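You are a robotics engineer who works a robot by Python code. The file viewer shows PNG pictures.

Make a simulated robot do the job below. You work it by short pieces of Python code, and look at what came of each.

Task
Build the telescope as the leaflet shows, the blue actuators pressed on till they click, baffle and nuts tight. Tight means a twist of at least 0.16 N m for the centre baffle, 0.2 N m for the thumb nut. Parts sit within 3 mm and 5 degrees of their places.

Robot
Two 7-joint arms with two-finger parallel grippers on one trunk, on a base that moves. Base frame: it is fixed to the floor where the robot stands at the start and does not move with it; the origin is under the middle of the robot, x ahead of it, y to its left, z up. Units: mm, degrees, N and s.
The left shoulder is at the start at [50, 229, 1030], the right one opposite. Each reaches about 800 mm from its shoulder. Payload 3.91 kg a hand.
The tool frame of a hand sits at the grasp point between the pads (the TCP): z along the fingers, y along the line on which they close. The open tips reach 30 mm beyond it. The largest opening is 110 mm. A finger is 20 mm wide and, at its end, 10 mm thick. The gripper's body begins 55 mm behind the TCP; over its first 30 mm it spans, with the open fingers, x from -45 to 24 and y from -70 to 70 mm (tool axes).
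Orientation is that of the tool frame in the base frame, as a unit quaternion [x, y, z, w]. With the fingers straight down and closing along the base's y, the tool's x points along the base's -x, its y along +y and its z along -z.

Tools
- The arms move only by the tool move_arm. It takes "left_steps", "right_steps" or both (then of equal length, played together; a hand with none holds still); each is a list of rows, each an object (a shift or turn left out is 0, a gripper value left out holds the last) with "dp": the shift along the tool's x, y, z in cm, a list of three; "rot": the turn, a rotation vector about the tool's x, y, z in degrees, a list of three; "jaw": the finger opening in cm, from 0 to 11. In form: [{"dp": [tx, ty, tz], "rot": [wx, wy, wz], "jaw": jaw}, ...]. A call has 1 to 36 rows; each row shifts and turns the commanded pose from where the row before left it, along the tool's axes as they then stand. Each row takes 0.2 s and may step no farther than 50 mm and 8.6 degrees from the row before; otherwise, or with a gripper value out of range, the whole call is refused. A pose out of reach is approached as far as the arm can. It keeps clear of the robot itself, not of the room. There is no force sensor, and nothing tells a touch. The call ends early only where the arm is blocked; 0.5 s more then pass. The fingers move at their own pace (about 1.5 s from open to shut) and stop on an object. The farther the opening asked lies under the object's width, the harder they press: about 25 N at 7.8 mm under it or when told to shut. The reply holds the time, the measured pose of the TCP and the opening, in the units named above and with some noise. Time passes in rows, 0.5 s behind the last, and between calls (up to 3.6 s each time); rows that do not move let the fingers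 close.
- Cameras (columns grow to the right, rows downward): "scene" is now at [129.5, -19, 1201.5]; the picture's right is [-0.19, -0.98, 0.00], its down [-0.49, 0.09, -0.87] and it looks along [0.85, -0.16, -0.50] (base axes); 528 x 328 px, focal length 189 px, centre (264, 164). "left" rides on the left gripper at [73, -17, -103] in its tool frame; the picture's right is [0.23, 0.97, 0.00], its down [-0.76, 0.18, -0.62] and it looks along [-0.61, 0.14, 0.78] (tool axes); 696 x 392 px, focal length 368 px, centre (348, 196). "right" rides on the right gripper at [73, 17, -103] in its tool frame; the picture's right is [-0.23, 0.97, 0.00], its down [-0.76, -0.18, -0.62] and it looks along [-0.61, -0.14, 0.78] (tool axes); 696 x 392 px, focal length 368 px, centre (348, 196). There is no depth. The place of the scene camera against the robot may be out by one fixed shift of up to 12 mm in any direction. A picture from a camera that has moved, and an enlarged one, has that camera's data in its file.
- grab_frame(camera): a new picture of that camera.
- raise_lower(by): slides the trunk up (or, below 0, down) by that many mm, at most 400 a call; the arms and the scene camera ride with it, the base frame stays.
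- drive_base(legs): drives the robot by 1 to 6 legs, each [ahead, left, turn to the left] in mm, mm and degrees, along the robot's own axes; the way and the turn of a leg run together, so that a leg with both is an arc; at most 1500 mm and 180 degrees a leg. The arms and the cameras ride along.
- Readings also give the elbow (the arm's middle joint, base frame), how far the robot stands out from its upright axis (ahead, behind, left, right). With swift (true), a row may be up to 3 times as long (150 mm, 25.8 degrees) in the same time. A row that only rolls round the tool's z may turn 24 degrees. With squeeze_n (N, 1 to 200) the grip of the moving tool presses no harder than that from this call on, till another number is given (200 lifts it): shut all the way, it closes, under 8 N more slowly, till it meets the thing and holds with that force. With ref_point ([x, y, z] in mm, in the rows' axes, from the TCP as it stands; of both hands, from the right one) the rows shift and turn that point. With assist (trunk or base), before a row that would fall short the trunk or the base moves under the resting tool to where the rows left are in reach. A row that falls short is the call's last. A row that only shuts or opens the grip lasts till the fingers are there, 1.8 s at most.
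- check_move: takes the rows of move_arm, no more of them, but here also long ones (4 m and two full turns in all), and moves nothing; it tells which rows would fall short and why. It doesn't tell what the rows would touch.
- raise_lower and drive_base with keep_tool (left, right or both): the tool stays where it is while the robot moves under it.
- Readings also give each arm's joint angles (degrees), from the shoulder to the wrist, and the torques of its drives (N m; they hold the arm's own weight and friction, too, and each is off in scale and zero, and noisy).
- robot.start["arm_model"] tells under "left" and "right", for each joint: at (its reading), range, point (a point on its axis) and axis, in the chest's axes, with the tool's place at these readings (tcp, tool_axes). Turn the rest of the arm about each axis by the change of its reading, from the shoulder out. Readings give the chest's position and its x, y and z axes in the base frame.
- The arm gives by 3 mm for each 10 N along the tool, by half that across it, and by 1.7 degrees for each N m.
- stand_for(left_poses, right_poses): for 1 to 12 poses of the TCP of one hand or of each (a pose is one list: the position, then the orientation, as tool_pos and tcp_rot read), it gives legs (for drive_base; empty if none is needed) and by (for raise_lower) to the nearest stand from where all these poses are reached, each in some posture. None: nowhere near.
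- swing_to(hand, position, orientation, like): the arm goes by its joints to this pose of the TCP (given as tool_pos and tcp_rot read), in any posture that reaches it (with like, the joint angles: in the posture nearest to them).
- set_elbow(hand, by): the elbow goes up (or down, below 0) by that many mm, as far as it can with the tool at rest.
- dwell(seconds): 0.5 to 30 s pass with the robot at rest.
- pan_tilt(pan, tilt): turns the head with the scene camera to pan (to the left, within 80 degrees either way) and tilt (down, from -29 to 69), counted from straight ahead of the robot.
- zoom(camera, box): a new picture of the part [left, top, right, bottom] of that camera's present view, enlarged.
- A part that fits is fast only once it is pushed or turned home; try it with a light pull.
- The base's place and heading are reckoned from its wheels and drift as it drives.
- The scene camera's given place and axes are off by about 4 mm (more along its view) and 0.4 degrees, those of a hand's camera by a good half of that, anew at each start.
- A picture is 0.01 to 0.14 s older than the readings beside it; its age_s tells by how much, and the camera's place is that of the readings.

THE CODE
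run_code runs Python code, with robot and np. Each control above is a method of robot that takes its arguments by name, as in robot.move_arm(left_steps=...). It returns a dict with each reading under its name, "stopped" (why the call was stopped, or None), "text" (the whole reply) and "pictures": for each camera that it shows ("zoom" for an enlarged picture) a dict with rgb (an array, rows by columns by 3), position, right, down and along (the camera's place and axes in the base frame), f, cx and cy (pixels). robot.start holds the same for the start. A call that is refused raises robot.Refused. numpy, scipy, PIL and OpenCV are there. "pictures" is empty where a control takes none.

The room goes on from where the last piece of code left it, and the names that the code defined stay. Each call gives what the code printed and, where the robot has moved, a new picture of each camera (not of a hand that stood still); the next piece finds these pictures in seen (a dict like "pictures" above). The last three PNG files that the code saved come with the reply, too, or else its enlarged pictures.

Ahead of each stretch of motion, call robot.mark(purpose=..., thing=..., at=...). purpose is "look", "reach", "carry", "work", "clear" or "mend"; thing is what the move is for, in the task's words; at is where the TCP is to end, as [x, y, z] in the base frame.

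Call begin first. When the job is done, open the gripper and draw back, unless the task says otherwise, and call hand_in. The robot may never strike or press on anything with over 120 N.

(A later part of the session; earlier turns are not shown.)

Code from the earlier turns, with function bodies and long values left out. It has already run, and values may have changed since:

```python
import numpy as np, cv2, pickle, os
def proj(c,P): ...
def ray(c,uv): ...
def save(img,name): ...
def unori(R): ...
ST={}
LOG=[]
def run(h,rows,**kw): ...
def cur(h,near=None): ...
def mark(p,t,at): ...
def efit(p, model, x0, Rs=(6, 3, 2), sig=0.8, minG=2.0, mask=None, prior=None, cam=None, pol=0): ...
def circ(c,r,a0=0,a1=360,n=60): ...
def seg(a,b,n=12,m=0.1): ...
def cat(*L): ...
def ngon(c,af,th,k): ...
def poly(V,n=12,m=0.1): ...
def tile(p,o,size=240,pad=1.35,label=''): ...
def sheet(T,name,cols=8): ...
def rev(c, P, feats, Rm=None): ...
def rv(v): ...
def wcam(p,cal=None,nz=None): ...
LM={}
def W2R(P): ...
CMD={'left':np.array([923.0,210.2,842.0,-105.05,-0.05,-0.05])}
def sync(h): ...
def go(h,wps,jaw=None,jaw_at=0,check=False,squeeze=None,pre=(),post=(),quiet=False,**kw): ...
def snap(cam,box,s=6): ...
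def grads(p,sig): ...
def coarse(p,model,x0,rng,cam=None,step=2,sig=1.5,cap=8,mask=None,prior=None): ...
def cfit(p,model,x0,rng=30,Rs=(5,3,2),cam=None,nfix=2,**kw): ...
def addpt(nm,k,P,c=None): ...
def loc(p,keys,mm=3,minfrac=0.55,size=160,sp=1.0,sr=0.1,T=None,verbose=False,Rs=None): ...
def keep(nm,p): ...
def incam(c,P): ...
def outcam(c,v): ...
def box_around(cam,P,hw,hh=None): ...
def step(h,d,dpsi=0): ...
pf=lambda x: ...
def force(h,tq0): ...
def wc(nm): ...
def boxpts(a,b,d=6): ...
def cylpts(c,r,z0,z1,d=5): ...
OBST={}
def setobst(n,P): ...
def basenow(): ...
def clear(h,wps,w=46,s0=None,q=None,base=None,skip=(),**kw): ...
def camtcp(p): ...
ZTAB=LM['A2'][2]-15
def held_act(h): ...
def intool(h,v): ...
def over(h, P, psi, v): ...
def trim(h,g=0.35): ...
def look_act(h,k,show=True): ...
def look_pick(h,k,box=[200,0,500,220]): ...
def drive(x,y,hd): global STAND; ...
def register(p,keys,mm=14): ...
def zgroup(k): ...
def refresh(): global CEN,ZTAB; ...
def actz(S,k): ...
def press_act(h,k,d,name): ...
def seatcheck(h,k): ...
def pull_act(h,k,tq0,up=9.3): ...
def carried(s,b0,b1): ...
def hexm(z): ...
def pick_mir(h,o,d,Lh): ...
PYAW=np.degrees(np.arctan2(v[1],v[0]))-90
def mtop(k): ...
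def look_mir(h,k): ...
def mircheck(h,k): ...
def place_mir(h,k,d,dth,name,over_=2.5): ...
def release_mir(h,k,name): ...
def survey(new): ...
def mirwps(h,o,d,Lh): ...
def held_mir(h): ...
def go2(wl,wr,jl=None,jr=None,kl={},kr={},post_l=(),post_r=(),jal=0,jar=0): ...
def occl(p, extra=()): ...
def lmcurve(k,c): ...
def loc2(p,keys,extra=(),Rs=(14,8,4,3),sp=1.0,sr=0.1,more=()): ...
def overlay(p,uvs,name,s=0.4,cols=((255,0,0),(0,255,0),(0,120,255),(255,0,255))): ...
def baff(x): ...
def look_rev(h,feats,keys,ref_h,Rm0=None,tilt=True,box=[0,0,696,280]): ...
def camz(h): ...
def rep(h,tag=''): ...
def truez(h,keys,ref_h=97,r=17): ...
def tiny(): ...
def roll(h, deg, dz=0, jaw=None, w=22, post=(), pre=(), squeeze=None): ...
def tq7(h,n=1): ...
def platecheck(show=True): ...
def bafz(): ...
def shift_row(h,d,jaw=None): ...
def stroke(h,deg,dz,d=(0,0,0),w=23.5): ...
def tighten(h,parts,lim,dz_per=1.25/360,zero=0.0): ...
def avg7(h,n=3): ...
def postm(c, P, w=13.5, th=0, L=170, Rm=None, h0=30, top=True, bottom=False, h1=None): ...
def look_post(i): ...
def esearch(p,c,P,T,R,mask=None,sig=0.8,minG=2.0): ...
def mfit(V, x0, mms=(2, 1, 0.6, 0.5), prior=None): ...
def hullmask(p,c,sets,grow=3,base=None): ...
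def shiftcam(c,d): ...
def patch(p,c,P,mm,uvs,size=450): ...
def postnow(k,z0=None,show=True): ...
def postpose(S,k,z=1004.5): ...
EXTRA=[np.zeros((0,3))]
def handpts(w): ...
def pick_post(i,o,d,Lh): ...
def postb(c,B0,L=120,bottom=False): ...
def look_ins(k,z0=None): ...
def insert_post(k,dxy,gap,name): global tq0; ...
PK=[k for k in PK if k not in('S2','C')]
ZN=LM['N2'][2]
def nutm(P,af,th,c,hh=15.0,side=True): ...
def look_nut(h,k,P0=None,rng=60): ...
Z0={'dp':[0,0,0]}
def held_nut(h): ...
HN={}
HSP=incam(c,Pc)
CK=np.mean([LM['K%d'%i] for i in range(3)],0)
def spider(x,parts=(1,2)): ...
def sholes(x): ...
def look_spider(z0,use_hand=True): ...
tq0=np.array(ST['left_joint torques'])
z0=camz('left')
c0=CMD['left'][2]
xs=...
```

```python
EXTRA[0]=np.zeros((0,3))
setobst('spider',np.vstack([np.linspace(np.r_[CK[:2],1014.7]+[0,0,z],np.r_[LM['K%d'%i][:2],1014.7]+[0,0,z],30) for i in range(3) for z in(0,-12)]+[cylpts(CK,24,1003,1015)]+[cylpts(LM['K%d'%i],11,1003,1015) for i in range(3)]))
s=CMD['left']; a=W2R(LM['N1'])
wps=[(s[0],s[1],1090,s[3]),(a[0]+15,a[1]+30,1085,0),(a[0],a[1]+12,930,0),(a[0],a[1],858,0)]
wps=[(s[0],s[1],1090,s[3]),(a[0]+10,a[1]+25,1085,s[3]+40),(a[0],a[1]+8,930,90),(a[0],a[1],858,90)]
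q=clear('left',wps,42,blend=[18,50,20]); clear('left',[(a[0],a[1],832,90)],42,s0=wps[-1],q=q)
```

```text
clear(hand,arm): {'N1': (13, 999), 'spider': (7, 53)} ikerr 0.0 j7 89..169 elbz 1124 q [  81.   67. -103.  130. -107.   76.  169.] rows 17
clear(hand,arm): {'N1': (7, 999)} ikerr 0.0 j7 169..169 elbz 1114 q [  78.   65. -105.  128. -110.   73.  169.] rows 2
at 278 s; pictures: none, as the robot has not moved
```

```python
wps=[(s[0],s[1],1090,s[3]),(a[0]+10,a[1]+25,1085,s[3]+30),(a[0],a[1]+8,930,58),(a[0],a[1],858,58)]
q=clear('left',wps,42,blend=[18,50,20])
mark('clear','spider',[s[0],s[1],1090]); run('left',[{'jaw':3.0}])
mark('reach','second thumb nut',[a[0],a[1],833])
go('left',wps,blend=[18,50,20],jaw=42,jaw_at=3,quiet=True); trim('left')
def studs(idx=(0,1,2),sp=True):
    global XS
    S=snap('scene',[185,110,345,285]); cs=loc(S,PK,mm=2.5,minfrac=0.7); T=[]
    if sp:
        o=mfit([(S,cs,lambda x:spider(x,idx),None)],XS,(2,1.2,0.7,0.5),prior=lambda x:np.r_[x[4:6]/0.3,(x[6:]-XS[6:])/0.2]); XS=o['x']; print('spider',XS,o['inl'])
    for i in idx:
        k='K%d'%i; z=1027.2
        q=cfit(S,lambda x:rev(cs,(x[0],x[1],0),[('sil',3.0,1016,z-1.5),('full',2.1,z)]),LM[k][:2],8,(3,2),cs); print(k,q['x']-LM['S%d'%i][:2],'from hole',q['x']-sholes(XS)[i][:2],'%.2f'%q['frac']); T.append(tile(S,q,250,pad=2.2))
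        LM[k]=np.r_[q['x'],z]
    sheet(T,'c2'); return S
XS=xs.copy(); S=studs()
Ln,nb,nh,Pn,Rr=look_nut('left','N1'); save(patch(Ln,Ln['wc'],nh['P'],18,[nb['uv'],nh['uv']],300),'c1')
```

```text
clear(hand,arm): {'N1': (13, 999), 'spider': (7, 53)} ikerr 0.0 j7 89..137 elbz 1121 q [  80.   67. -102.  130. -107.   77.  137.] rows 15
  rows 15 read-cmd [-0.2   0.35 -2.   -0.   -0.11  0.2 ]
scene nz [-0.11 -0.03 -0.09 -0.    0.01 -0.01] {'U1': 0.1, 'U2': 0.1, 'U3': 0.1, 'U4': 0.0}
spider [ 754.31 -117.61 1014.93   -0.06    0.03    0.03   13.48   23.87    4.07   10.92] [(206, 260)]
K0 [-0.16 -0.31] from hole [ 0.69 -0.81] 0.68
K1 [0.21 0.03] from hole [ 1.24 -0.13] 0.97
K2 [-0.3  -0.16] from hole [ 0.18 -0.41] 0.93
left nut 12-gon [740.04  87.8   23.11  -3.02] 0.92 hole [740.12  87.77   3.37] 0.78 tcp [738.5   87.08 856.61] psi 57.4
at 282 s; pictures: scene, left, c2.png, c1.png
```

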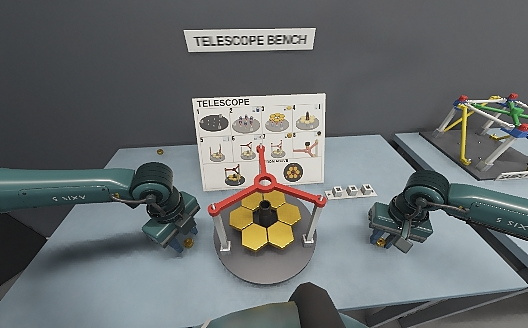

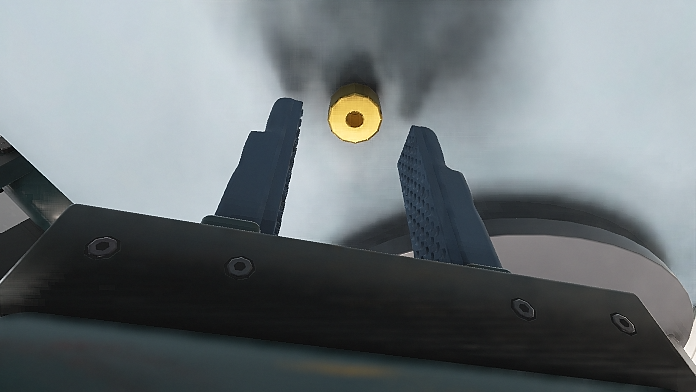

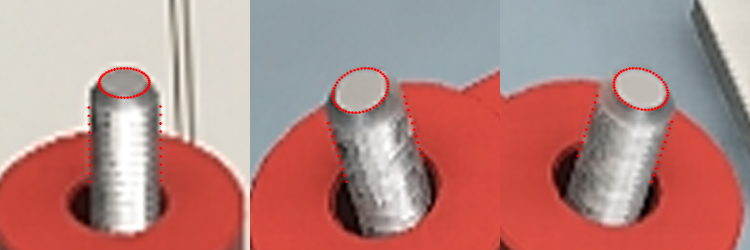

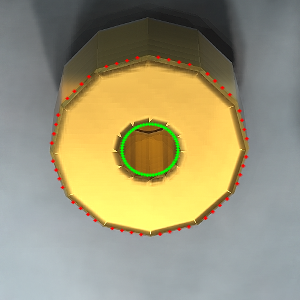

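```python
dl=np.r_[nb['x'][:2],ZTAB+33]-Pn; dps=(nb['x'][3]-unori(Rr)[0]+15)%30-15
wl=[step('left',[dl[0],dl[1],-8],dps),step('left',dl,dps)]
OBST.pop('N2'); OBST.pop('N1'); HELD=HN['right']; NH=ZN-ZTAB
s=CMD['right']; t=over('right',LM['K2']+[0,0,6+NH],236,HELD); print(t)
wr=[(s[0],s[1],960,s[3]+15),(s[0],s[1]+40,1100,200),(t[0],t[1],1105,t[3]),t]
clear('right',wr,23,blend=[40,60,25])
mark('carry','first thumb nut',t-[0,0,14,0])
go2(wl,wr,kl=dict(v=9.5,acc=4,blend=6),kr=dict(blend=[40,60,25]),post_l=[Z0,{'jaw':0}]); print(ST['left_grip_width'],ST['right_grip_width'])
HN['left'],im1=held_nut('left')
def nutrev(): return [('near',11.6,-NH+0.3),('sil',11.6,-NH+1,-1)]
def look_stud(h,i,gapbox=True):
    k='K%d'%i; Lh=snap(h,[0,0,696,280],5); c=Lh['wc']=wcam(Lh); P0=outcam(c,HELD); ex=[cylpts(P0,12,P0[2]-NH,P0[2],10)]
    A,T=spider(XS,(i,)); arms=[]
    for j in range(3):
        u=(rv([0,0,XS[3]+120*j])); arms+=[seg(XS[:3]+u@[25,sg*6.0,0],XS[:3]+u@[103,sg*6.0,0],16,0.02) for sg in(-1,1)]
    Lh['wc']=shiftcam(c,-coarse(Lh,lambda y:(cat((A,T),*arms)[0]+np.r_[y,0],cat((A,T),*arms)[1]),[0,0],50,c,step=3,mask=occl(Lh,ex))*-1)
    c=loc2(Lh,PK,ex,Rs=(10,6,4,3),more=[(A,T)]+arms)
    P0=outcam(c,HELD); psi=unori(camtcp(Lh)[1])[0]
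    q=efit(Lh,lambda x:cat(poly(ngon((x[0],x[1],P0[2]),22.7,x[2],12),4,0.2),circ((x[0],x[1],P0[2]),3.42,n=24)),[P0[0],P0[1],psi],(8,5,3),cam=c,mask=occl(Lh)); Ph=np.r_[q['x'][:2],P0[2]]
    S=snap('scene',box_around('scene',LM[k],60,70)); cs=loc(S,PK,mm=2.5,minfrac=0.7)
    o=cfit(S,lambda x:rev(cs,(x[0],x[1],Ph[2]),nutrev()),Ph[:2],0,(5,3,2),cs); Ps=np.r_[o['x'],Ph[2]]
    g=LM[k]+[0,0,NH]; print('to stud: hand',g-Ph,'scene',g-Ps,'%.2f'%o['frac'])
    a=overlay(Lh,[Lh['o2']['e'],q['uv']],None,0.32); save(np.hstack([a,patch(S,cs,Ph-[0,0,10],30,[o['uv']],a.shape[0])]),'c1'); return g-Ph,g-Ps
dh,ds=look_stud('right',2)
```

```text
[ 696.31 -212.34 1067.41  236.  ]
clear(hand,arm): {'pS2': (9, 139), 'spider': (22, 137)} ikerr 0.0 j7 -159..-113 elbz 1107 q [  98.   27.  -79.  115.  -77.  100. -159.] rows 14
hands apart 243
left q [77.8, 65.4, -104.7, 127.3, -110.1, 72.8, 136.2] read-cmd [ 0.43 -1.8   0.02  0.04 -0.17  0.08] None
right q [98.1, 26.6, -78.5, 113.9, -76.9, 100.7, -159.5] read-cmd [ 2.49  1.74  1.19 -0.21  0.    0.  ] None
22.5 22.3
left nut top in tool [ 0.58  0.27 19.87] dth 1.1 32 40
right loc2 [-0.55  0.11  0.28  0.05  0.02  0.01] n 107 of 160 rms 0.52
scene nz [-0.14 -0.07 -0.03 -0.01  0.01 -0.01] {'U3': 0.1, 'U4': 0.1}
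to stud: hand [ 0.11 -0.1  -6.14] scene [ 2.04 -1.31 -6.14] 0.30
at 285 s; pictures: scene, right, left, c1.png
```

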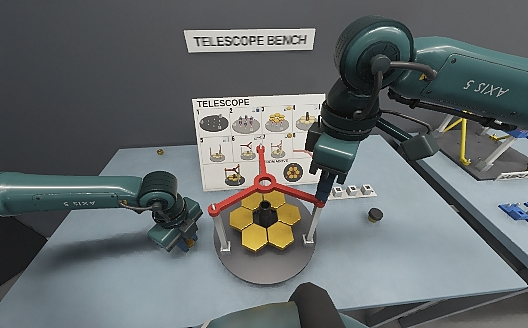

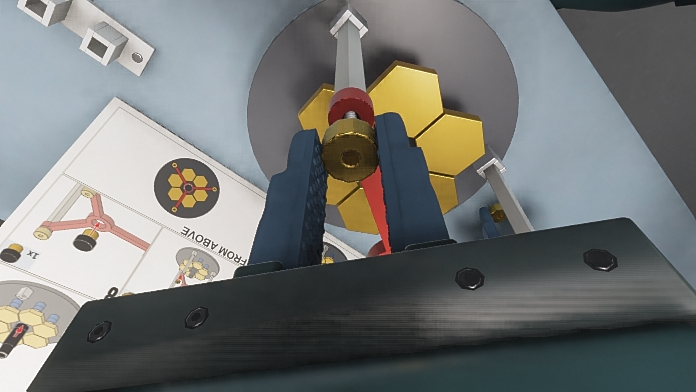

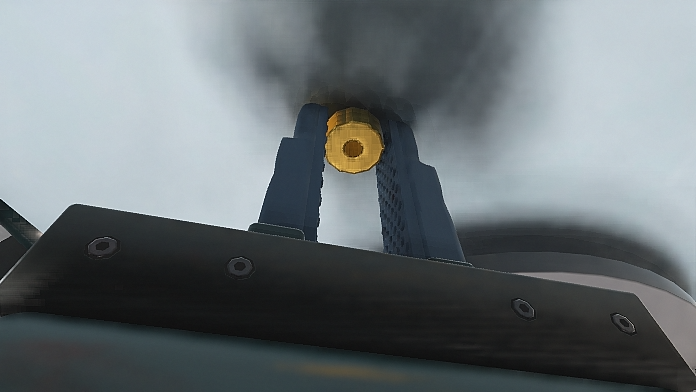

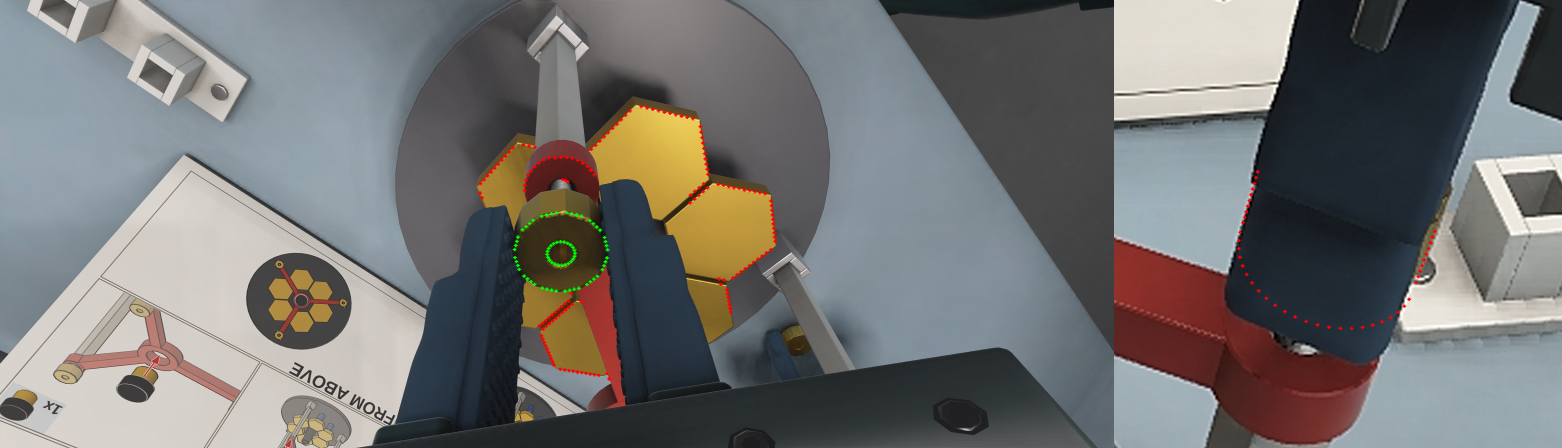

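```python
def nutz(h,i,held=True,show=True):
    # height of the nut's underside above the spider, from the hand camera
    k='K%d'%i; Lh=snap(h,[120,0,580,270],5); c=Lh['wc']=wcam(Lh); P,R=camtcp(Lh); psi=unori(R)[0]
    P0=np.r_[LM[k][:2],P[2]-19.5]; ex=[cylpts(P0,12.5,P0[2]-NH,P0[2],10)]; mk=occl(Lh)
    # the post and the boss under the nut give the camera's place; the nut is then fitted on that axis
    ref=cat(postm(c,np.r_[LM[k][:2],1002.8],12,PYAW,110,h0=0,top=False,h1=22),rev(c,np.r_[sholes(XS)[i][:2],XS[2]],[('near',10.9,-11.7,0.8)]))
    c=loc2(Lh,PK,ex,Rs=(14,8,4,3),more=[ref]); P,R=camtcp(Lh)
    u=ray(c,proj(c,P0))[:2]; u/=np.linalg.norm(u); n=np.array([-u[1],u[0]])
    m=lambda x:cat(poly(ngon(np.r_[LM[k][:2]+n*x[0],x[1]],22.8,x[2],12),4,0.2),circ(np.r_[LM[k][:2]+n*x[0],x[1]],3.42,n=24))
    qs=[cfit(Lh,m,[0,P0[2],psi+a],30,(7,4,3),c,mask=mk) for a in((0,) if held else (0,7.5,15,22.5))]; q=max(qs,key=lambda q:q['n']-q['rms']); x=q['x']
    print('  nut gap %.2f side %.2f flats-psi %.1f (%d/%d)'%(x[1]-NH-XS[2],x[0],(x[2]-psi+15)%30-15,q['n'],len(q['e'])),'axis-tcp',LM[k][:2]-P[:2],'tips over spider %.1f'%(P[2]-30-XS[2]))
    if show: save(patch(Lh,c,np.r_[LM[k][:2],x[1]-8],30,[q['uv'],Lh['o2']['e']],450),'c1')
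    return dict(gap=x[1]-NH-XS[2],dth=(x[2]-psi+15)%30-15,d=LM[k][:2]-P[:2],tips=P[2]-30-XS[2])
def lower_nut(h,i,d):
    global tq0
    tq0=np.array(ST[h+'_joint torques']); z0=camz(h); c0=CMD[h][2]
    go(h,[step(h,[d[0],d[1],min(d[2]+3,-0.5)]),step(h,[d[0],d[1],d[2]-4])],v=4,acc=2,blend=1,quiet=True)
    lag=(camz(h)-z0)-(CMD[h][2]-c0); F=force(h,tq0); print('  lag %.1f'%lag,'F',F)
    if lag>2.8 or F[2]<-7: return False
    go(h,[step(h,[0,0,-5.5])],v=3,acc=2,quiet=True)
    lag=(camz(h)-z0)-(CMD[h][2]-c0); print('  lag %.1f'%lag,'F',force(h,tq0)); return True
mark('work','first thumb nut',step('right',[0,0,-18]))
print(lower_nut('right',2,dh)); r=nutz('right',2)
```

```text
rows 4 read-cmd [-1.29  0.64 -0.49 -0.13  0.    0.  ]
  lag -0.2 F [-0.05  1.41 -1.56]
  rows 3 read-cmd [-1.49 -0.16  1.31 -0.13  0.05 -0.1 ]
  lag 0.6 F [ 0.88  0.76 -4.93]
True
right loc2 [ 0.17 -0.45  0.57  0.08 -0.    0.06] n 118 of 205 rms 0.45
  nut gap 3.16 side 0.10 flats-psi -3.3 (41/47) axis-tcp [1.1  0.66] tips over spider 8.1
at 287 s; pictures: scene, right, c1.png
```

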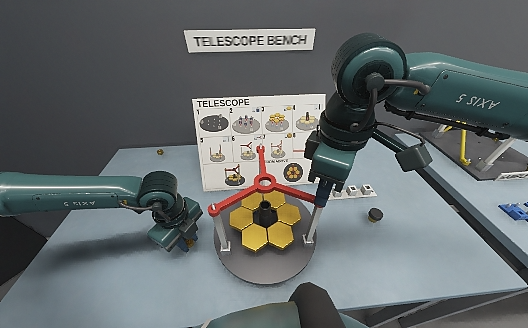

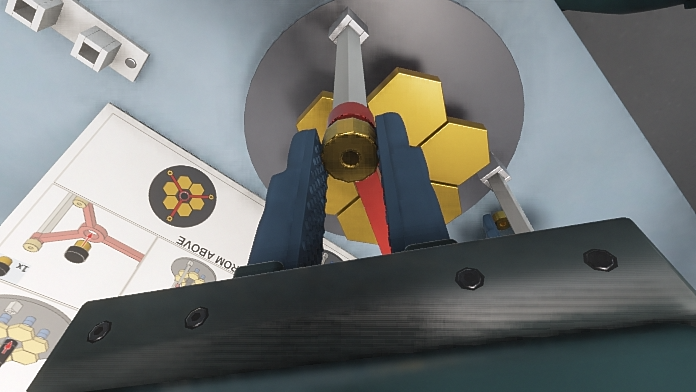

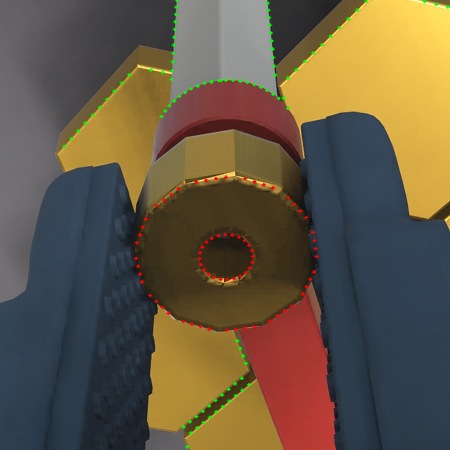

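```python
roll('right',324,1.5,w=23.5,pre=[shift_row('right',np.array([0.6,0.35,0]))]); print('tq7',ST['right_joint torques'][6],'j7',ST['right_joint angles'][6],force('right',tq0),ST['right_grip_width'])
r=nutz('right',2,show=False)
if abs(ST['right_joint torques'][6])<0.12:
    roll('right',-330,0.8,w=23.8,pre=[{'jaw':3.5}]); print('j7',ST['right_joint angles'][6],ST['right_joint torques'][6]); r=nutz('right',2,held=False)
```

```text
tq7 0.01 j7 156.1 [  5.08   0.96 -10.72] 22.6
right loc2 [-0.12  0.18 -0.46 -0.01  0.03  0.01] n 38 of 97 rms 0.53
  nut gap 5.34 side 1.31 flats-psi -2.1 (39/47) axis-tcp [ 1.36 -1.21] tips over spider 7.0
j7 -165.3 -0.04
right loc2 [-0.27 -0.29  0.15 -0.01 -0.02 -0.07] n 131 of 197 rms 0.39
  nut gap 3.06 side -0.01 flats-psi 3.0 (56/69) axis-tcp [1.37 0.76] tips over spider 4.6
at 295 s; pictures: scene, right, c1.png
```

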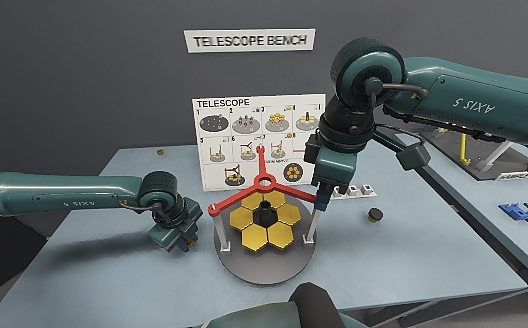

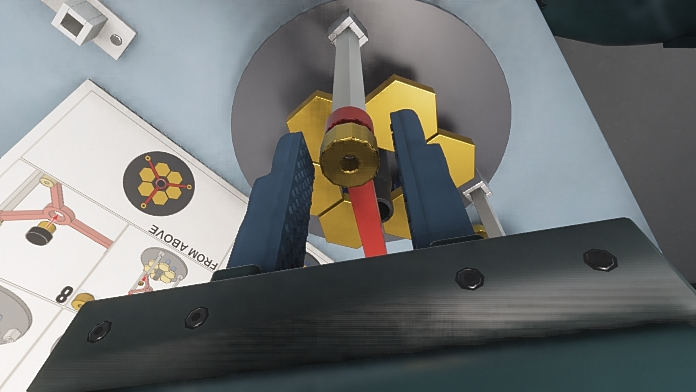

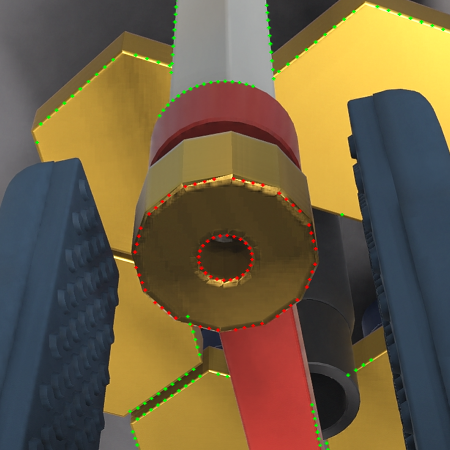

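```python
def nstroke(h,deg,d,preload=1.0,feed=1.0):
    pre=[shift_row(h,np.array(d,float)),{'jaw':0}]+([shift_row(h,np.array([0,0,-preload]))] if preload else [])
    roll(h,deg,feed*deg/360,w=23.8,pre=pre); print('stroke tq7',ST[h+'_joint torques'][6],'j7',ST[h+'_joint angles'][6],'w',ST[h+'_grip_width'],'F',force(h,tq0),ST['stopped'])
nstroke('right',330,(0.9,0.5,2.0),1.2)
if abs(ST['right_joint torques'][6])<0.12:
    roll('right',-330,-1.2,w=23.8,pre=[{'jaw':3.5}]); print('j7',ST['right_joint angles'][6],ST['right_joint torques'][6]); r=nutz('right',2,held=False)
```

```text
stroke tq7 0.0 j7 156.4 w 22.7 F [ 3.93  0.51 -5.39] None
j7 -165.5 -0.02
right loc2 [ 0.26 -1.02 -0.08 -0.05 -0.03 -0.05] n 138 of 205 rms 0.47
  nut gap 2.31 side -0.09 flats-psi 2.3 (59/67) axis-tcp [ 0.65 -0.11] tips over spider 5.4
at 303 s; pictures: scene, c1.png
```

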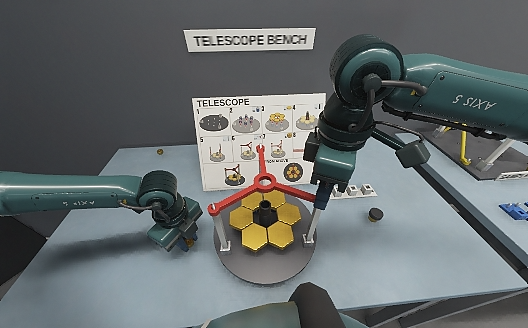

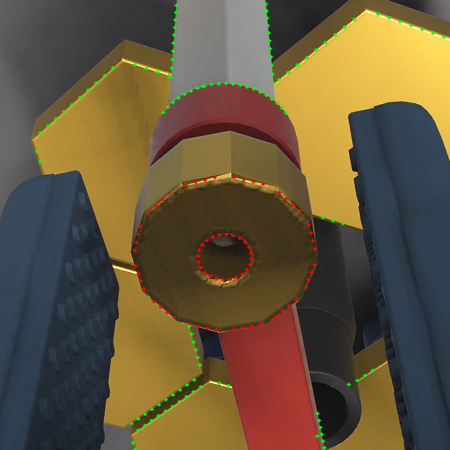

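```python
for n in range(2):
    nstroke('right',330,(0.5*r['d'][0],0.5*r['d'][1],0.0) if np.abs(r['d']).max()>1.0 else (0,0,0),0.0,1.3) if False else None
    pre=[{'jaw':0}]
    roll('right',330,1.5,w=23.8,pre=pre); t7=ST['right_joint torques'][6]; print('stroke tq7',t7,'j7',ST['right_joint angles'][6],'w',ST['right_grip_width'],'F',force('right',tq0))
    if abs(t7)>0.12: break
    roll('right',-330,-0.9,w=23.8,pre=[{'jaw':3.5}]); r=nutz('right',2,held=False)
    if r['gap']<1.0: break
```

```text
stroke tq7 0.04 j7 156.6 w 22.7 F [ 4.58  0.84 -4.72]
right loc2 [-0.17 -0.52 -0.26 -0.04 -0.04 -0.11] n 96 of 200 rms 0.39
  nut gap 1.69 side -0.05 flats-psi 2.5 (57/71) axis-tcp [0.68 0.61] tips over spider 5.3
stroke tq7 0.08 j7 156.9 w 22.6 F [ 4.56  1.79 -7.33]
right loc2 [ 0.66 -0.26 -0.34 -0.06  0.   -0.05] n 102 of 162 rms 0.51
  nut gap 0.63 side 0.23 flats-psi 1.5 (60/70) axis-tcp [ 0.34 -0.64] tips over spider 4.2
at 320 s; pictures: scene, c1.png
```

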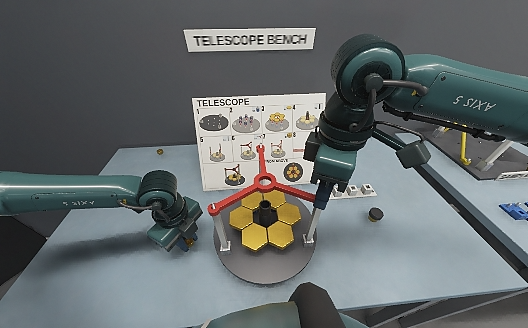

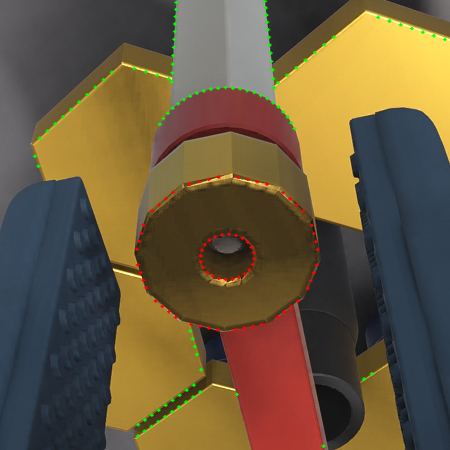

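```python
import inspect
print({k:ST[k] for k in ST if 'joint' in k or 'grip' in k})
o=nutz('right',2,held=False); print(o)
```

```text
{'left_grip_width': 22.5, 'left_joint angles': [78.0, 65.5, -104.5, 127.4, -109.8, 73.1, 136.1], 'left_joint torques': [9.06, 2.11, 5.79, 0.58, -0.03, 0.04, -0.07], 'right_grip_width': 34.3, 'right_joint angles': [95.4, 26.7, -78.6, 114.9, -79.4, 100.2, -165.5], 'right_joint torques': [12.42, -0.37, 6.04, -0.16, -0.17, 0.01, -0.08], "left joints allow a turn about the tool's z of": [310.0, -30.0], "right joints allow a turn about the tool's z of": [360.0, 0.0]}
right loc2 [ 0.66 -0.26 -0.34 -0.06 -0.   -0.05] n 102 of 160 rms 0.51
  nut gap 0.64 side 0.23 flats-psi 2.0 (57/70) axis-tcp [ 0.35 -0.64] tips over spider 4.2
{'gap': np.float64(0.6404549304444345), 'dth': np.float64(2.0090434348487207), 'd': array([ 0.35, -0.64]), 'tips': np.float64(4.167843905834161)}
at 320 s; pictures: c1.png
```

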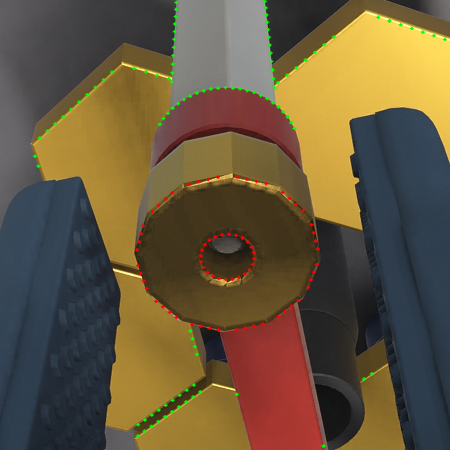

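```python
mark('work','thumb nut',CMD['right'][:3])
roll('right',70,70/360,w=23.5,pre=[{'jaw':0}]); print(ST['right_joint torques'][6],ST['right_joint angles'][6],ST['right_grip_width'],ST['stopped'])
if abs(ST['right_joint torques'][6])<0.13:
    print(tighten('right',[45,40,35,35,30,30],0.13,dz_per=1/360))
tiny()
```

```text
0.02 -96.2 22.4 None
  turned 45 tq7 -0.02 j7 -52.0 w 22.4 dpsi 0.20 None
  turned 40 tq7 0.26 j7 -13.0 w 22.7 dpsi 0.48 None
True
at 325 s; pictures: scene, right, c1.png
```

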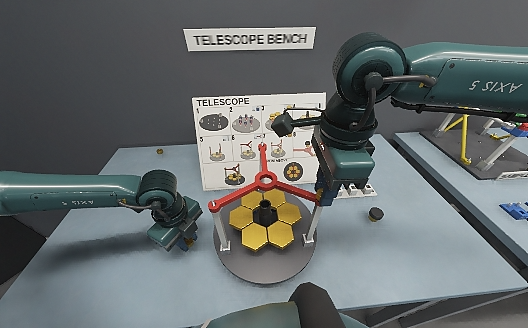

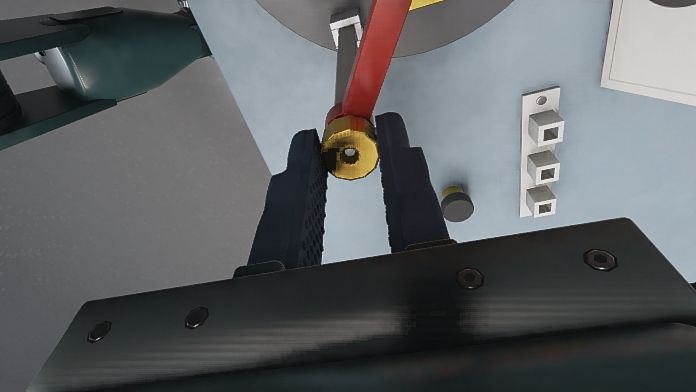

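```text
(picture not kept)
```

```python
print(avg7('right',4), ST['right_joint angles'][6], (cur('right',CMD['right'][3])-CMD['right']))
```

```text
(np.float64(0.21999999999999997), [0.26, 0.21, 0.2, 0.21]) -12.9 [-1.79  0.39  2.06  0.48  0.08 -0.08]
at 326 s; pictures: scene
```

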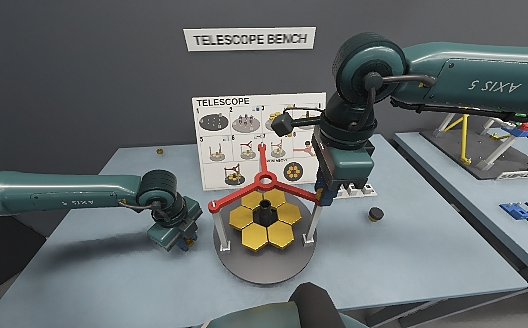

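```python
roll('right',9,0.02,w=16); print(avg7('right',3), ST['right_joint angles'][6], (cur('right',CMD['right'][3])-CMD['right']),ST['right_grip_width'])
```

```text
(np.float64(0.17333333333333334), [0.21, 0.12, 0.19]) -4.0 [-1.79  0.39  2.38  0.3   0.    0.  ] 23.0
at 328 s; pictures: scene, right
```

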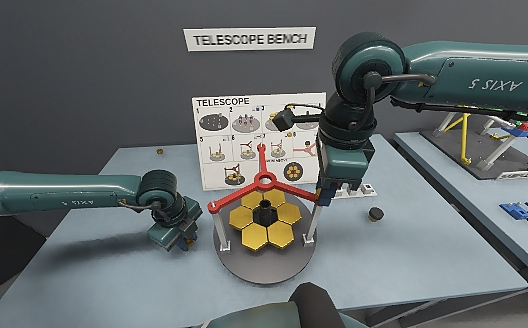

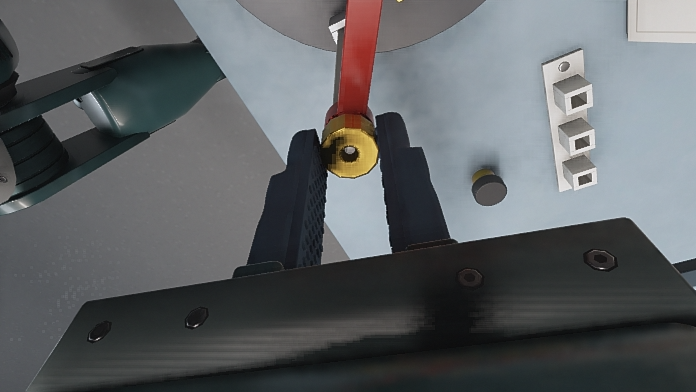

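```python
o=nutz('right',2,held=False); print(o)
print(ST['text'] if 'text' in ST else ST.keys())
import glob,re
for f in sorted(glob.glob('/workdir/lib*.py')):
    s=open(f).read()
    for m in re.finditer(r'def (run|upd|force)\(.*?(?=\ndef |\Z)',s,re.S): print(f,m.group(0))
```

```text
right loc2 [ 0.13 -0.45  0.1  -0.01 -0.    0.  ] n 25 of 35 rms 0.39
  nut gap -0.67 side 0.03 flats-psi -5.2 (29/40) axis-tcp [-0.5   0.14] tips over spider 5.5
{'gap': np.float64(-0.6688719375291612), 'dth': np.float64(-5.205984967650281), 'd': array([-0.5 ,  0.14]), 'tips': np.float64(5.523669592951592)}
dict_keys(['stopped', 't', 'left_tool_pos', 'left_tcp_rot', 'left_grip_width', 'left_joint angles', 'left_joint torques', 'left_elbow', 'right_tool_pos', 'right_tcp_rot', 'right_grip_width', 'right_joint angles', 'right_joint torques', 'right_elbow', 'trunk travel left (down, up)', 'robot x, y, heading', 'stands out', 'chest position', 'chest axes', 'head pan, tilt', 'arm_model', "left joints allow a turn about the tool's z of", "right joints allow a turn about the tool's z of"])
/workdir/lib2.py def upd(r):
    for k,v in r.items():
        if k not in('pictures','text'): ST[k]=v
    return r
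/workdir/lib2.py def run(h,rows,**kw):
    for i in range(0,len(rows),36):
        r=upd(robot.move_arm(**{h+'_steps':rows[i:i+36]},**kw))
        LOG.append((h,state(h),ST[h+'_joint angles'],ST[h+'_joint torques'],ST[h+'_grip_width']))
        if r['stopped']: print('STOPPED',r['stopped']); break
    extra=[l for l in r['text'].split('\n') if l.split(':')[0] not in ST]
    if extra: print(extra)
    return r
at 328 s; pictures: c1.png
```

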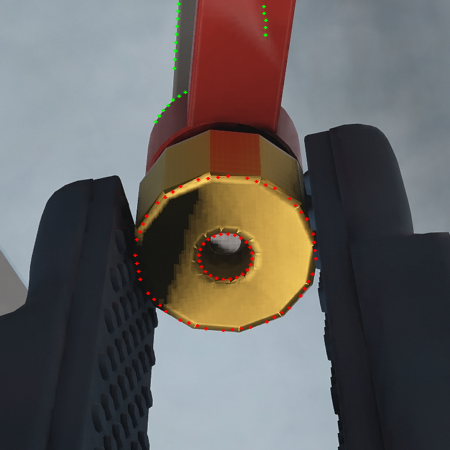

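```python
def nutang(h,i):
    k='K%d'%i; Lh=snap(h,[290,90,420,210],5); c=Lh['wc']=wcam(Lh); P,R=camtcp(Lh); psi=unori(R)[0]; z=P[2]-19.8
    m=lambda x:cat(poly(ngon((x[0],x[1],z),22.8,x[2],12),6,0.15),circ((x[0],x[1],z),3.42,n=24))
    qs=[cfit(Lh,m,[P[0],P[1],psi+a],30,(7,4,3),c,mask=occl(Lh)) for a in(0,6,12,18,24)]; q=max(qs,key=lambda q:q['n']-5*q['rms']); x=q['x']
    print('  nut lag %.1f'%((x[2]-psi+7)%30-7),[round((q_['x'][2]-psi+7)%30-7,1) for q_ in qs],'abs %.1f'%(x[2]%30),q['n'],len(q['e']))
    return patch(Lh,c,np.r_[x[:2],z],18,[q['uv']],400)
a=nutang('right',2)
roll('right',10,0,w=16,squeeze=200); print(avg7('right',3), ST['right_joint angles'][6], (cur('right',CMD['right'][3])-CMD['right']),ST['right_grip_width'])
b=nutang('right',2); save(np.hstack([a,b]),'c1')
```

```text
nut lag 16.2 [np.float64(2.3), np.float64(9.7), np.float64(16.2), np.float64(16.6), np.float64(18.4)] abs 3.9 47 56
(np.float64(0.0033333333333333335), [0.01, 0.01, -0.01]) 6.1 [-1.99 -2.31  1.68  0.15  0.22 -0.13] 23.1
  nut lag -2.9 [np.float64(-2.5), np.float64(0.9), np.float64(15.0), np.float64(22.4), np.float64(-2.9)] abs 4.6 49 59
at 330 s; pictures: scene, right, c1.png
```

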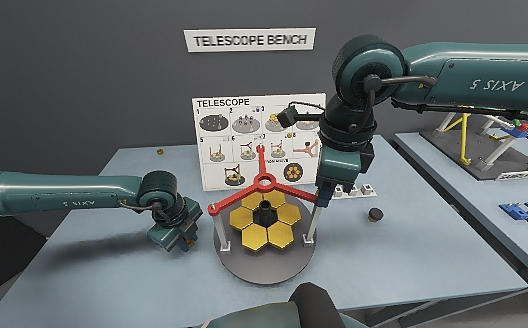

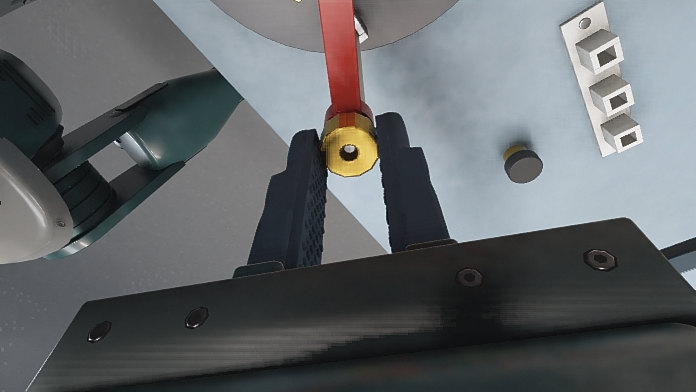

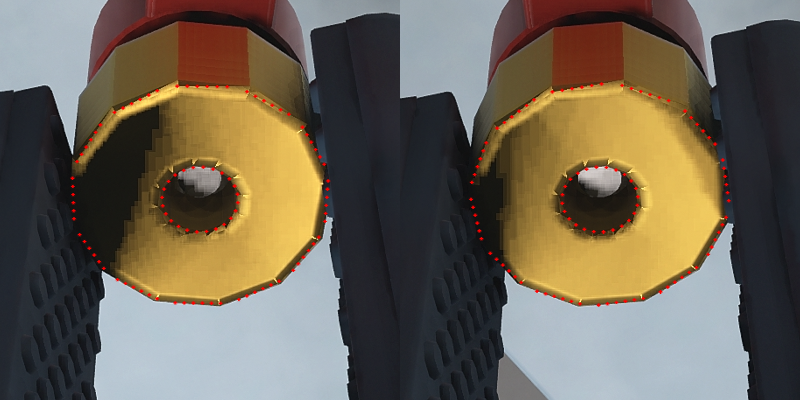

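```python
ims=[]
for d in (4,3):
    roll('right',d,0,w=16); print(d,ST['right_joint torques'][6], ST['right_joint angles'][6], (cur('right',CMD['right'][3])-CMD['right']),ST['right_grip_width'])
    ims.append(nutang('right',2))
print(avg7('right',3))
save(np.hstack(ims),'c1')
```

```text
4 0.05 9.9 [-1.99 -2.31  1.58 -0.01  0.06 -0.1 ] 22.7
  nut lag 1.2 [np.float64(1.2), np.float64(1.0), np.float64(9.3), np.float64(-5.8), np.float64(-2.8)] abs 4.8 47 55
3 0.14 12.6 [-2.09 -2.21  1.28  0.51  0.06 -0.1 ] 22.7
  nut lag 3.1 [np.float64(3.1), np.float64(2.9), np.float64(5.4), np.float64(22.1), np.float64(-1.6)] abs 4.0 49 56
(np.float64(0.09666666666666668), [0.14, 0.09, 0.06])
at 332 s; pictures: scene, right, c1.png
```

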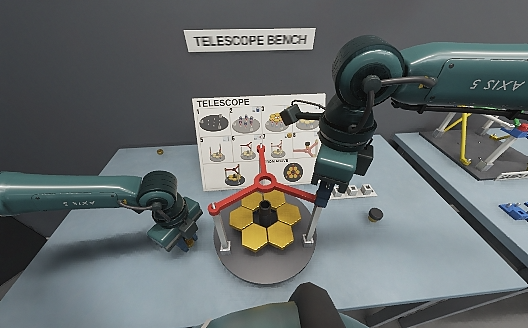

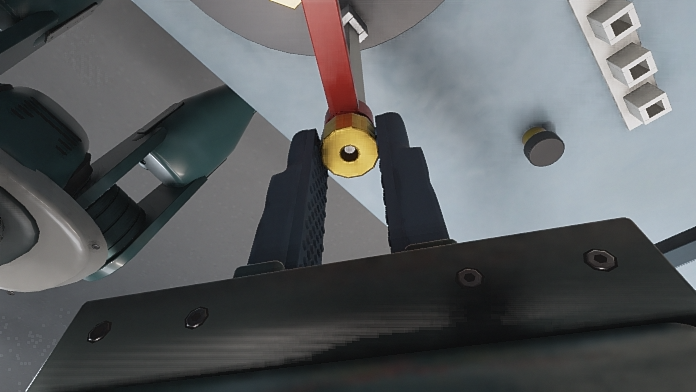

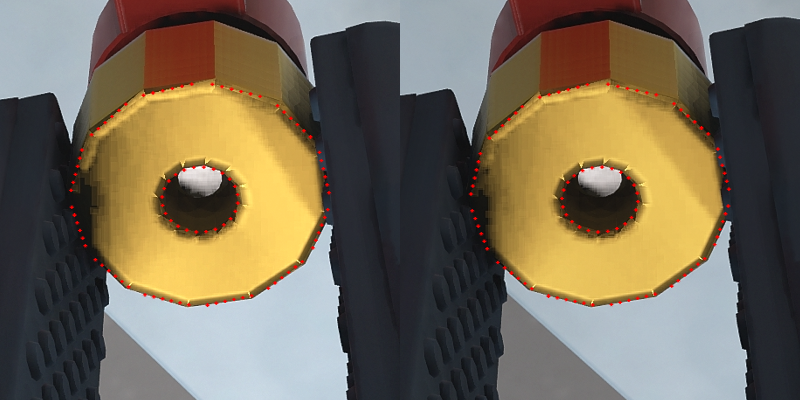

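```python
rows=[{'rot':[0,0,12]},{'rot':[0,0,23.5]},{'rot':[0,0,23.5]}]
run('right',rows); CMD['right'][3]-=59
print(ST['right_joint torques'][6], ST['right_joint angles'][6], (cur('right',CMD['right'][3])-CMD['right']),ST['right_grip_width'])
a=nutang('right',2)
print(avg7('right',3),ST['right_joint angles'][6])
save(a,'c1')
```

```text
-0.04 70.2 [1.01 0.49 1.58 0.36 0.23 0.  ] 22.4
  nut lag -2.4 [np.float64(-2.5), np.float64(-3.0), np.float64(5.3), np.float64(-2.4), np.float64(-2.6)] abs 29.4 44 55
(np.float64(-0.01), [-0.04, 0.01, 0.0]) 70.2
at 334 s; pictures: scene, right, c1.png
```

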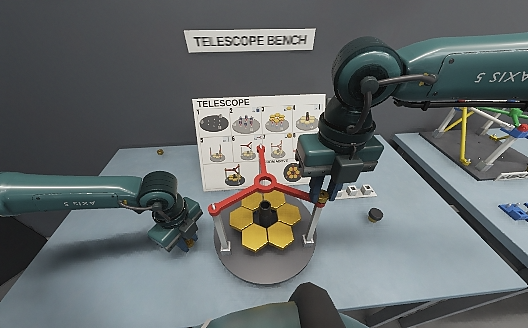

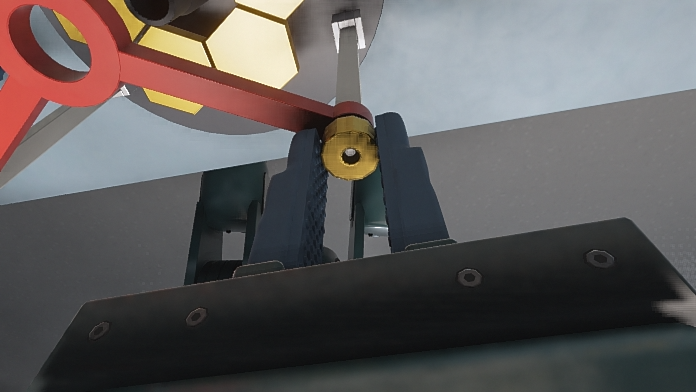

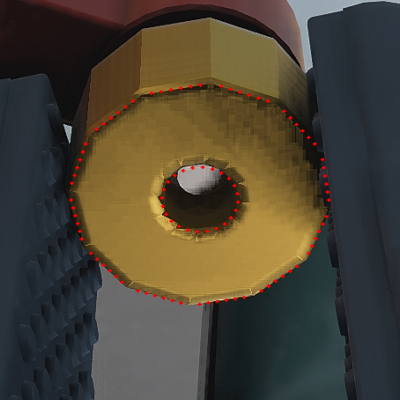

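```python
for i,l in enumerate(LOG):
    if abs(l[1][0]-754)<15 and abs(l[1][1]+115)<20 and l[4]>15 and l[1][2]<960: print(i,l[0],np.round(l[1][:4],1),l[2][6],l[3][6],l[4])
print('---')
for i,l in list(enumerate(LOG))[-22:]: print(i,l[0],np.round(l[1][:4],1),l[2][6],l[3][6],l[4])
Lh=snap('right',[0,0,696,300],3); save(Lh['rgb'][::2,::2] if Lh['rgb'].shape[1]>1500 else Lh['rgb'],'c1')
```

```text
63 right [ 754.7 -111.3  955.4 -127.9] -156.9 -0.06 27.4
64 right [ 753.9 -109.6  949.2 -127.9] -156.9 -0.03 27.4
65 right [ 754.5 -109.8  943.2 -127.9] -156.9 0.03 27.4
66 right [ 754.7 -110.7  944.4 -127.9] -157.0 -0.04 27.4
67 right [ 754.7 -111.6  942.9   72.3] 1.8 0.01 27.4
68 right [ 755.2 -109.3  943.2  -88.5] 161.8 0.03 27.4
69 right [ 755.  -108.8  942.8 -121.8] -162.6 -0.04 40.2
70 right [ 754.9 -110.6  940.8  -87.9] 161.2 -0.01 26.8
71 right [ 754.5 -110.9  941.1 -122. ] -162.6 -0.06 39.8
72 right [ 754.2 -111.   940.9  -88. ] 161.4 0.02 26.9
73 right [ 755.2 -111.3  941.3 -121.7] -162.9 0.04 40.0
74 right [ 754.7 -109.8  939.5   37.9] 36.7 0.04 26.3
75 right [ 754.8 -110.3  939.4   -4.1] 78.5 0.06 26.3
76 right [ 756.2 -111.1  940.6  -46.1] 120.0 0.05 26.3
77 right [ 755.8 -111.3  940.5  -88.1] 161.5 0.05 26.3
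78 right [ 754.6 -111.8  939.8 -121.6] -163.2 0.02 39.5
79 right [ 754.1 -111.4  938.9 -161.7] -123.0 0.03 26.6
80 right [ 754.1 -111.1  939.5  157.9] -82.5 0.01 26.6
81 right [ 754.4 -110.8  939.4  118.5] -43.2 0.14 26.6
82 right [ 754.5 -110.7  939.4  106.4] -31.2 0.27 26.6
83 right [ 754.5 -110.7  939.3  102.5] -27.5 0.31 26.6
84 right [ 754.1 -111.6  940.   101.9] -26.8 0.01 40.5
---
111 left [ 789.9 -110.9 1052.2    0.6] 89.7 -0.12 11.5
112 left [ 788.5 -111.1 1035.7    0.6] 90.0 -0.01 11.5
113 left [ 790.2 -110.7 1031.6    0. ] 89.6 -0.07 30.1
114 left [736.1  94.5 856.   58. ] 136.2 -0.07 42.4
115 right [ 696.  -211.2 1057.2 -124.2] -159.2 0.01 22.3
116 right [ 695.8 -212.  1053.5 -124.2] -159.1 -0.03 22.5
117 right [ 695.7 -210.8 1050.4  -88.1] 156.1 0.01 22.6
118 right [ 696.5 -211.3 1049.8 -117.9] -165.3 -0.04 34.5
119 right [ 698.1 -210.9 1049.9  -88.1] 156.4 0.0 22.7
120 right [ 697.5 -211.5 1051.9 -117.9] -165.5 -0.02 34.5
121 right [ 697.5 -212.1 1049.4  -88.1] 156.6 0.04 22.7
122 right [ 698.3 -211.5 1050.7 -117.7] -165.7 0.02 34.6
123 right [ 697.2 -211.2 1049.9  -88.1] 156.9 0.08 22.6
124 right [ 697.3 -211.1 1050.4 -117.9] -165.5 -0.08 34.3
125 right [ 697.  -210.4 1051.3  171.6] -96.2 0.02 22.4
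126 right [ 697.  -210.4 1051.1  127.1] -52.0 -0.02 22.4
127 right [ 696.9 -210.8 1051.3   87.4] -13.0 0.26 22.7
128 right [ 696.9 -210.7 1051.6   78.4] -4.3 0.21 23.0
129 right [ 696.5 -213.4 1050.9   67.8] 6.2 0.01 23.1
130 right [ 696.8 -213.3 1050.9   63.9] 9.9 0.05 22.7
131 right [ 696.7 -213.2 1050.6   61.4] 12.6 0.14 22.7
132 right [ 699.8 -210.5 1050.9    2.3] 70.2 -0.04 22.4
at 334 s; pictures: c1.png
```

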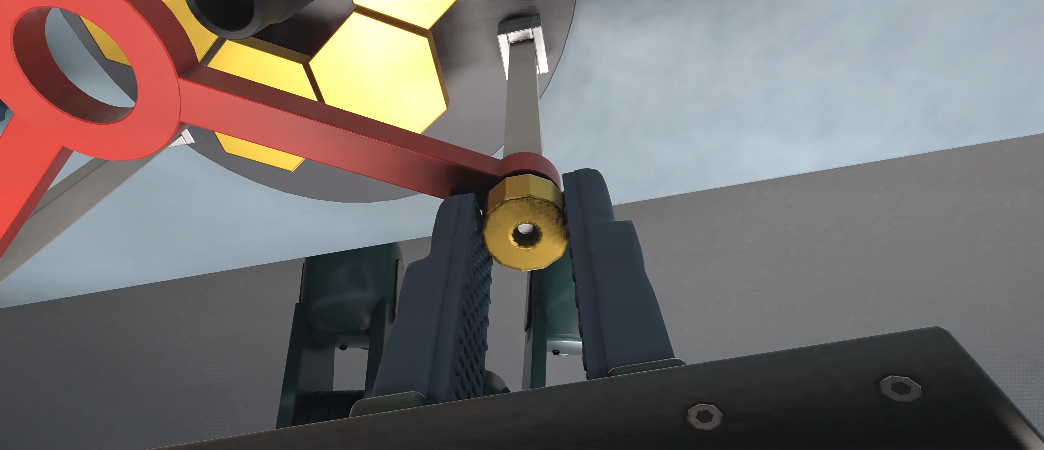

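```python
for d in (8,4):
    roll('right',d,0,w=16); print(d,avg7('right',2), ST['right_joint angles'][6], (cur('right',CMD['right'][3])-CMD['right']),ST['right_grip_width'])
    a=nutang('right',2)
save(a,'c1')
```

```text
8 (np.float64(0.25), [0.3, 0.2]) 77.9 [ 0.81  0.69  1.58  0.46  0.11 -0.01] 22.6
  nut lag 4.1 [np.float64(6.1), np.float64(2.4), np.float64(2.8), np.float64(4.1), np.float64(5.6)] abs 28.1 48 56
4 (np.float64(0.2), [0.21, 0.19]) 81.8 [ 0.71  0.29  1.68  0.43  0.1  -0.12] 22.8
  nut lag 6.8 [np.float64(6.2), np.float64(8.5), np.float64(6.8), np.float64(13.3), np.float64(-5.9)] abs 26.6 52 61
at 337 s; pictures: scene, right, c1.png
```

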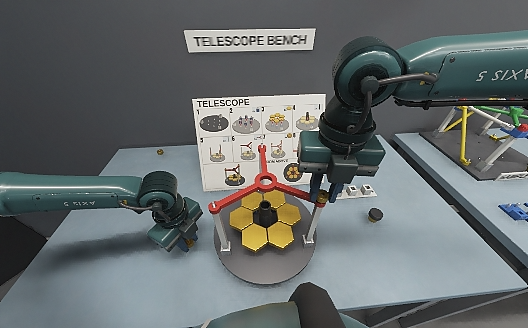

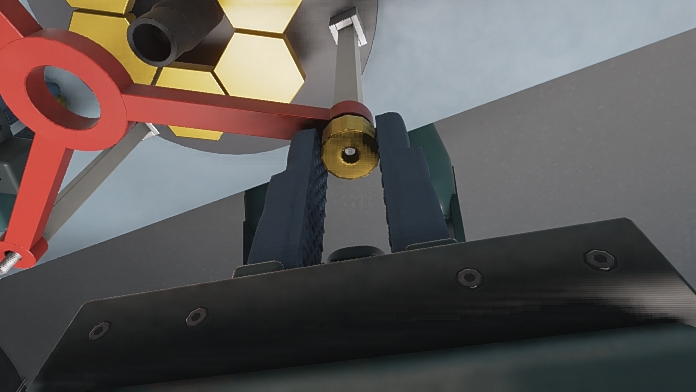

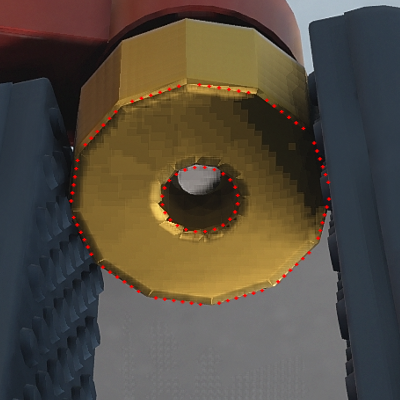

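```python
rows=[{'rot':[0,0,20]},{'rot':[0,0,23.8]},{'rot':[0,0,23.8]}]
run('right',rows); CMD['right'][3]-=67.6
print(ST['right_joint torques'][6], ST['right_joint angles'][6], (cur('right',CMD['right'][3])-CMD['right']),ST['right_grip_width'])
a=nutang('right',2)
o=nutz('right',2,held=False,show=True)
save(a,'c2')
```

```text
0.08 146.6 [ 0.51  0.19  1.88  0.26  0.18 -0.14] 23.0
  nut lag 12.5 [np.float64(-5.2), np.float64(12.5), np.float64(15.8), np.float64(19.4), np.float64(20.4)] abs 24.7 54 62
right loc2 [ 0.37 -0.31  0.01  0.03 -0.02  0.1 ] n 126 of 219 rms 0.46
  nut gap 1.04 side 0.38 flats-psi -11.0 (44/45) axis-tcp [0.51 0.59] tips over spider 5.3
at 338 s; pictures: scene, right, c1.png, c2.png
```

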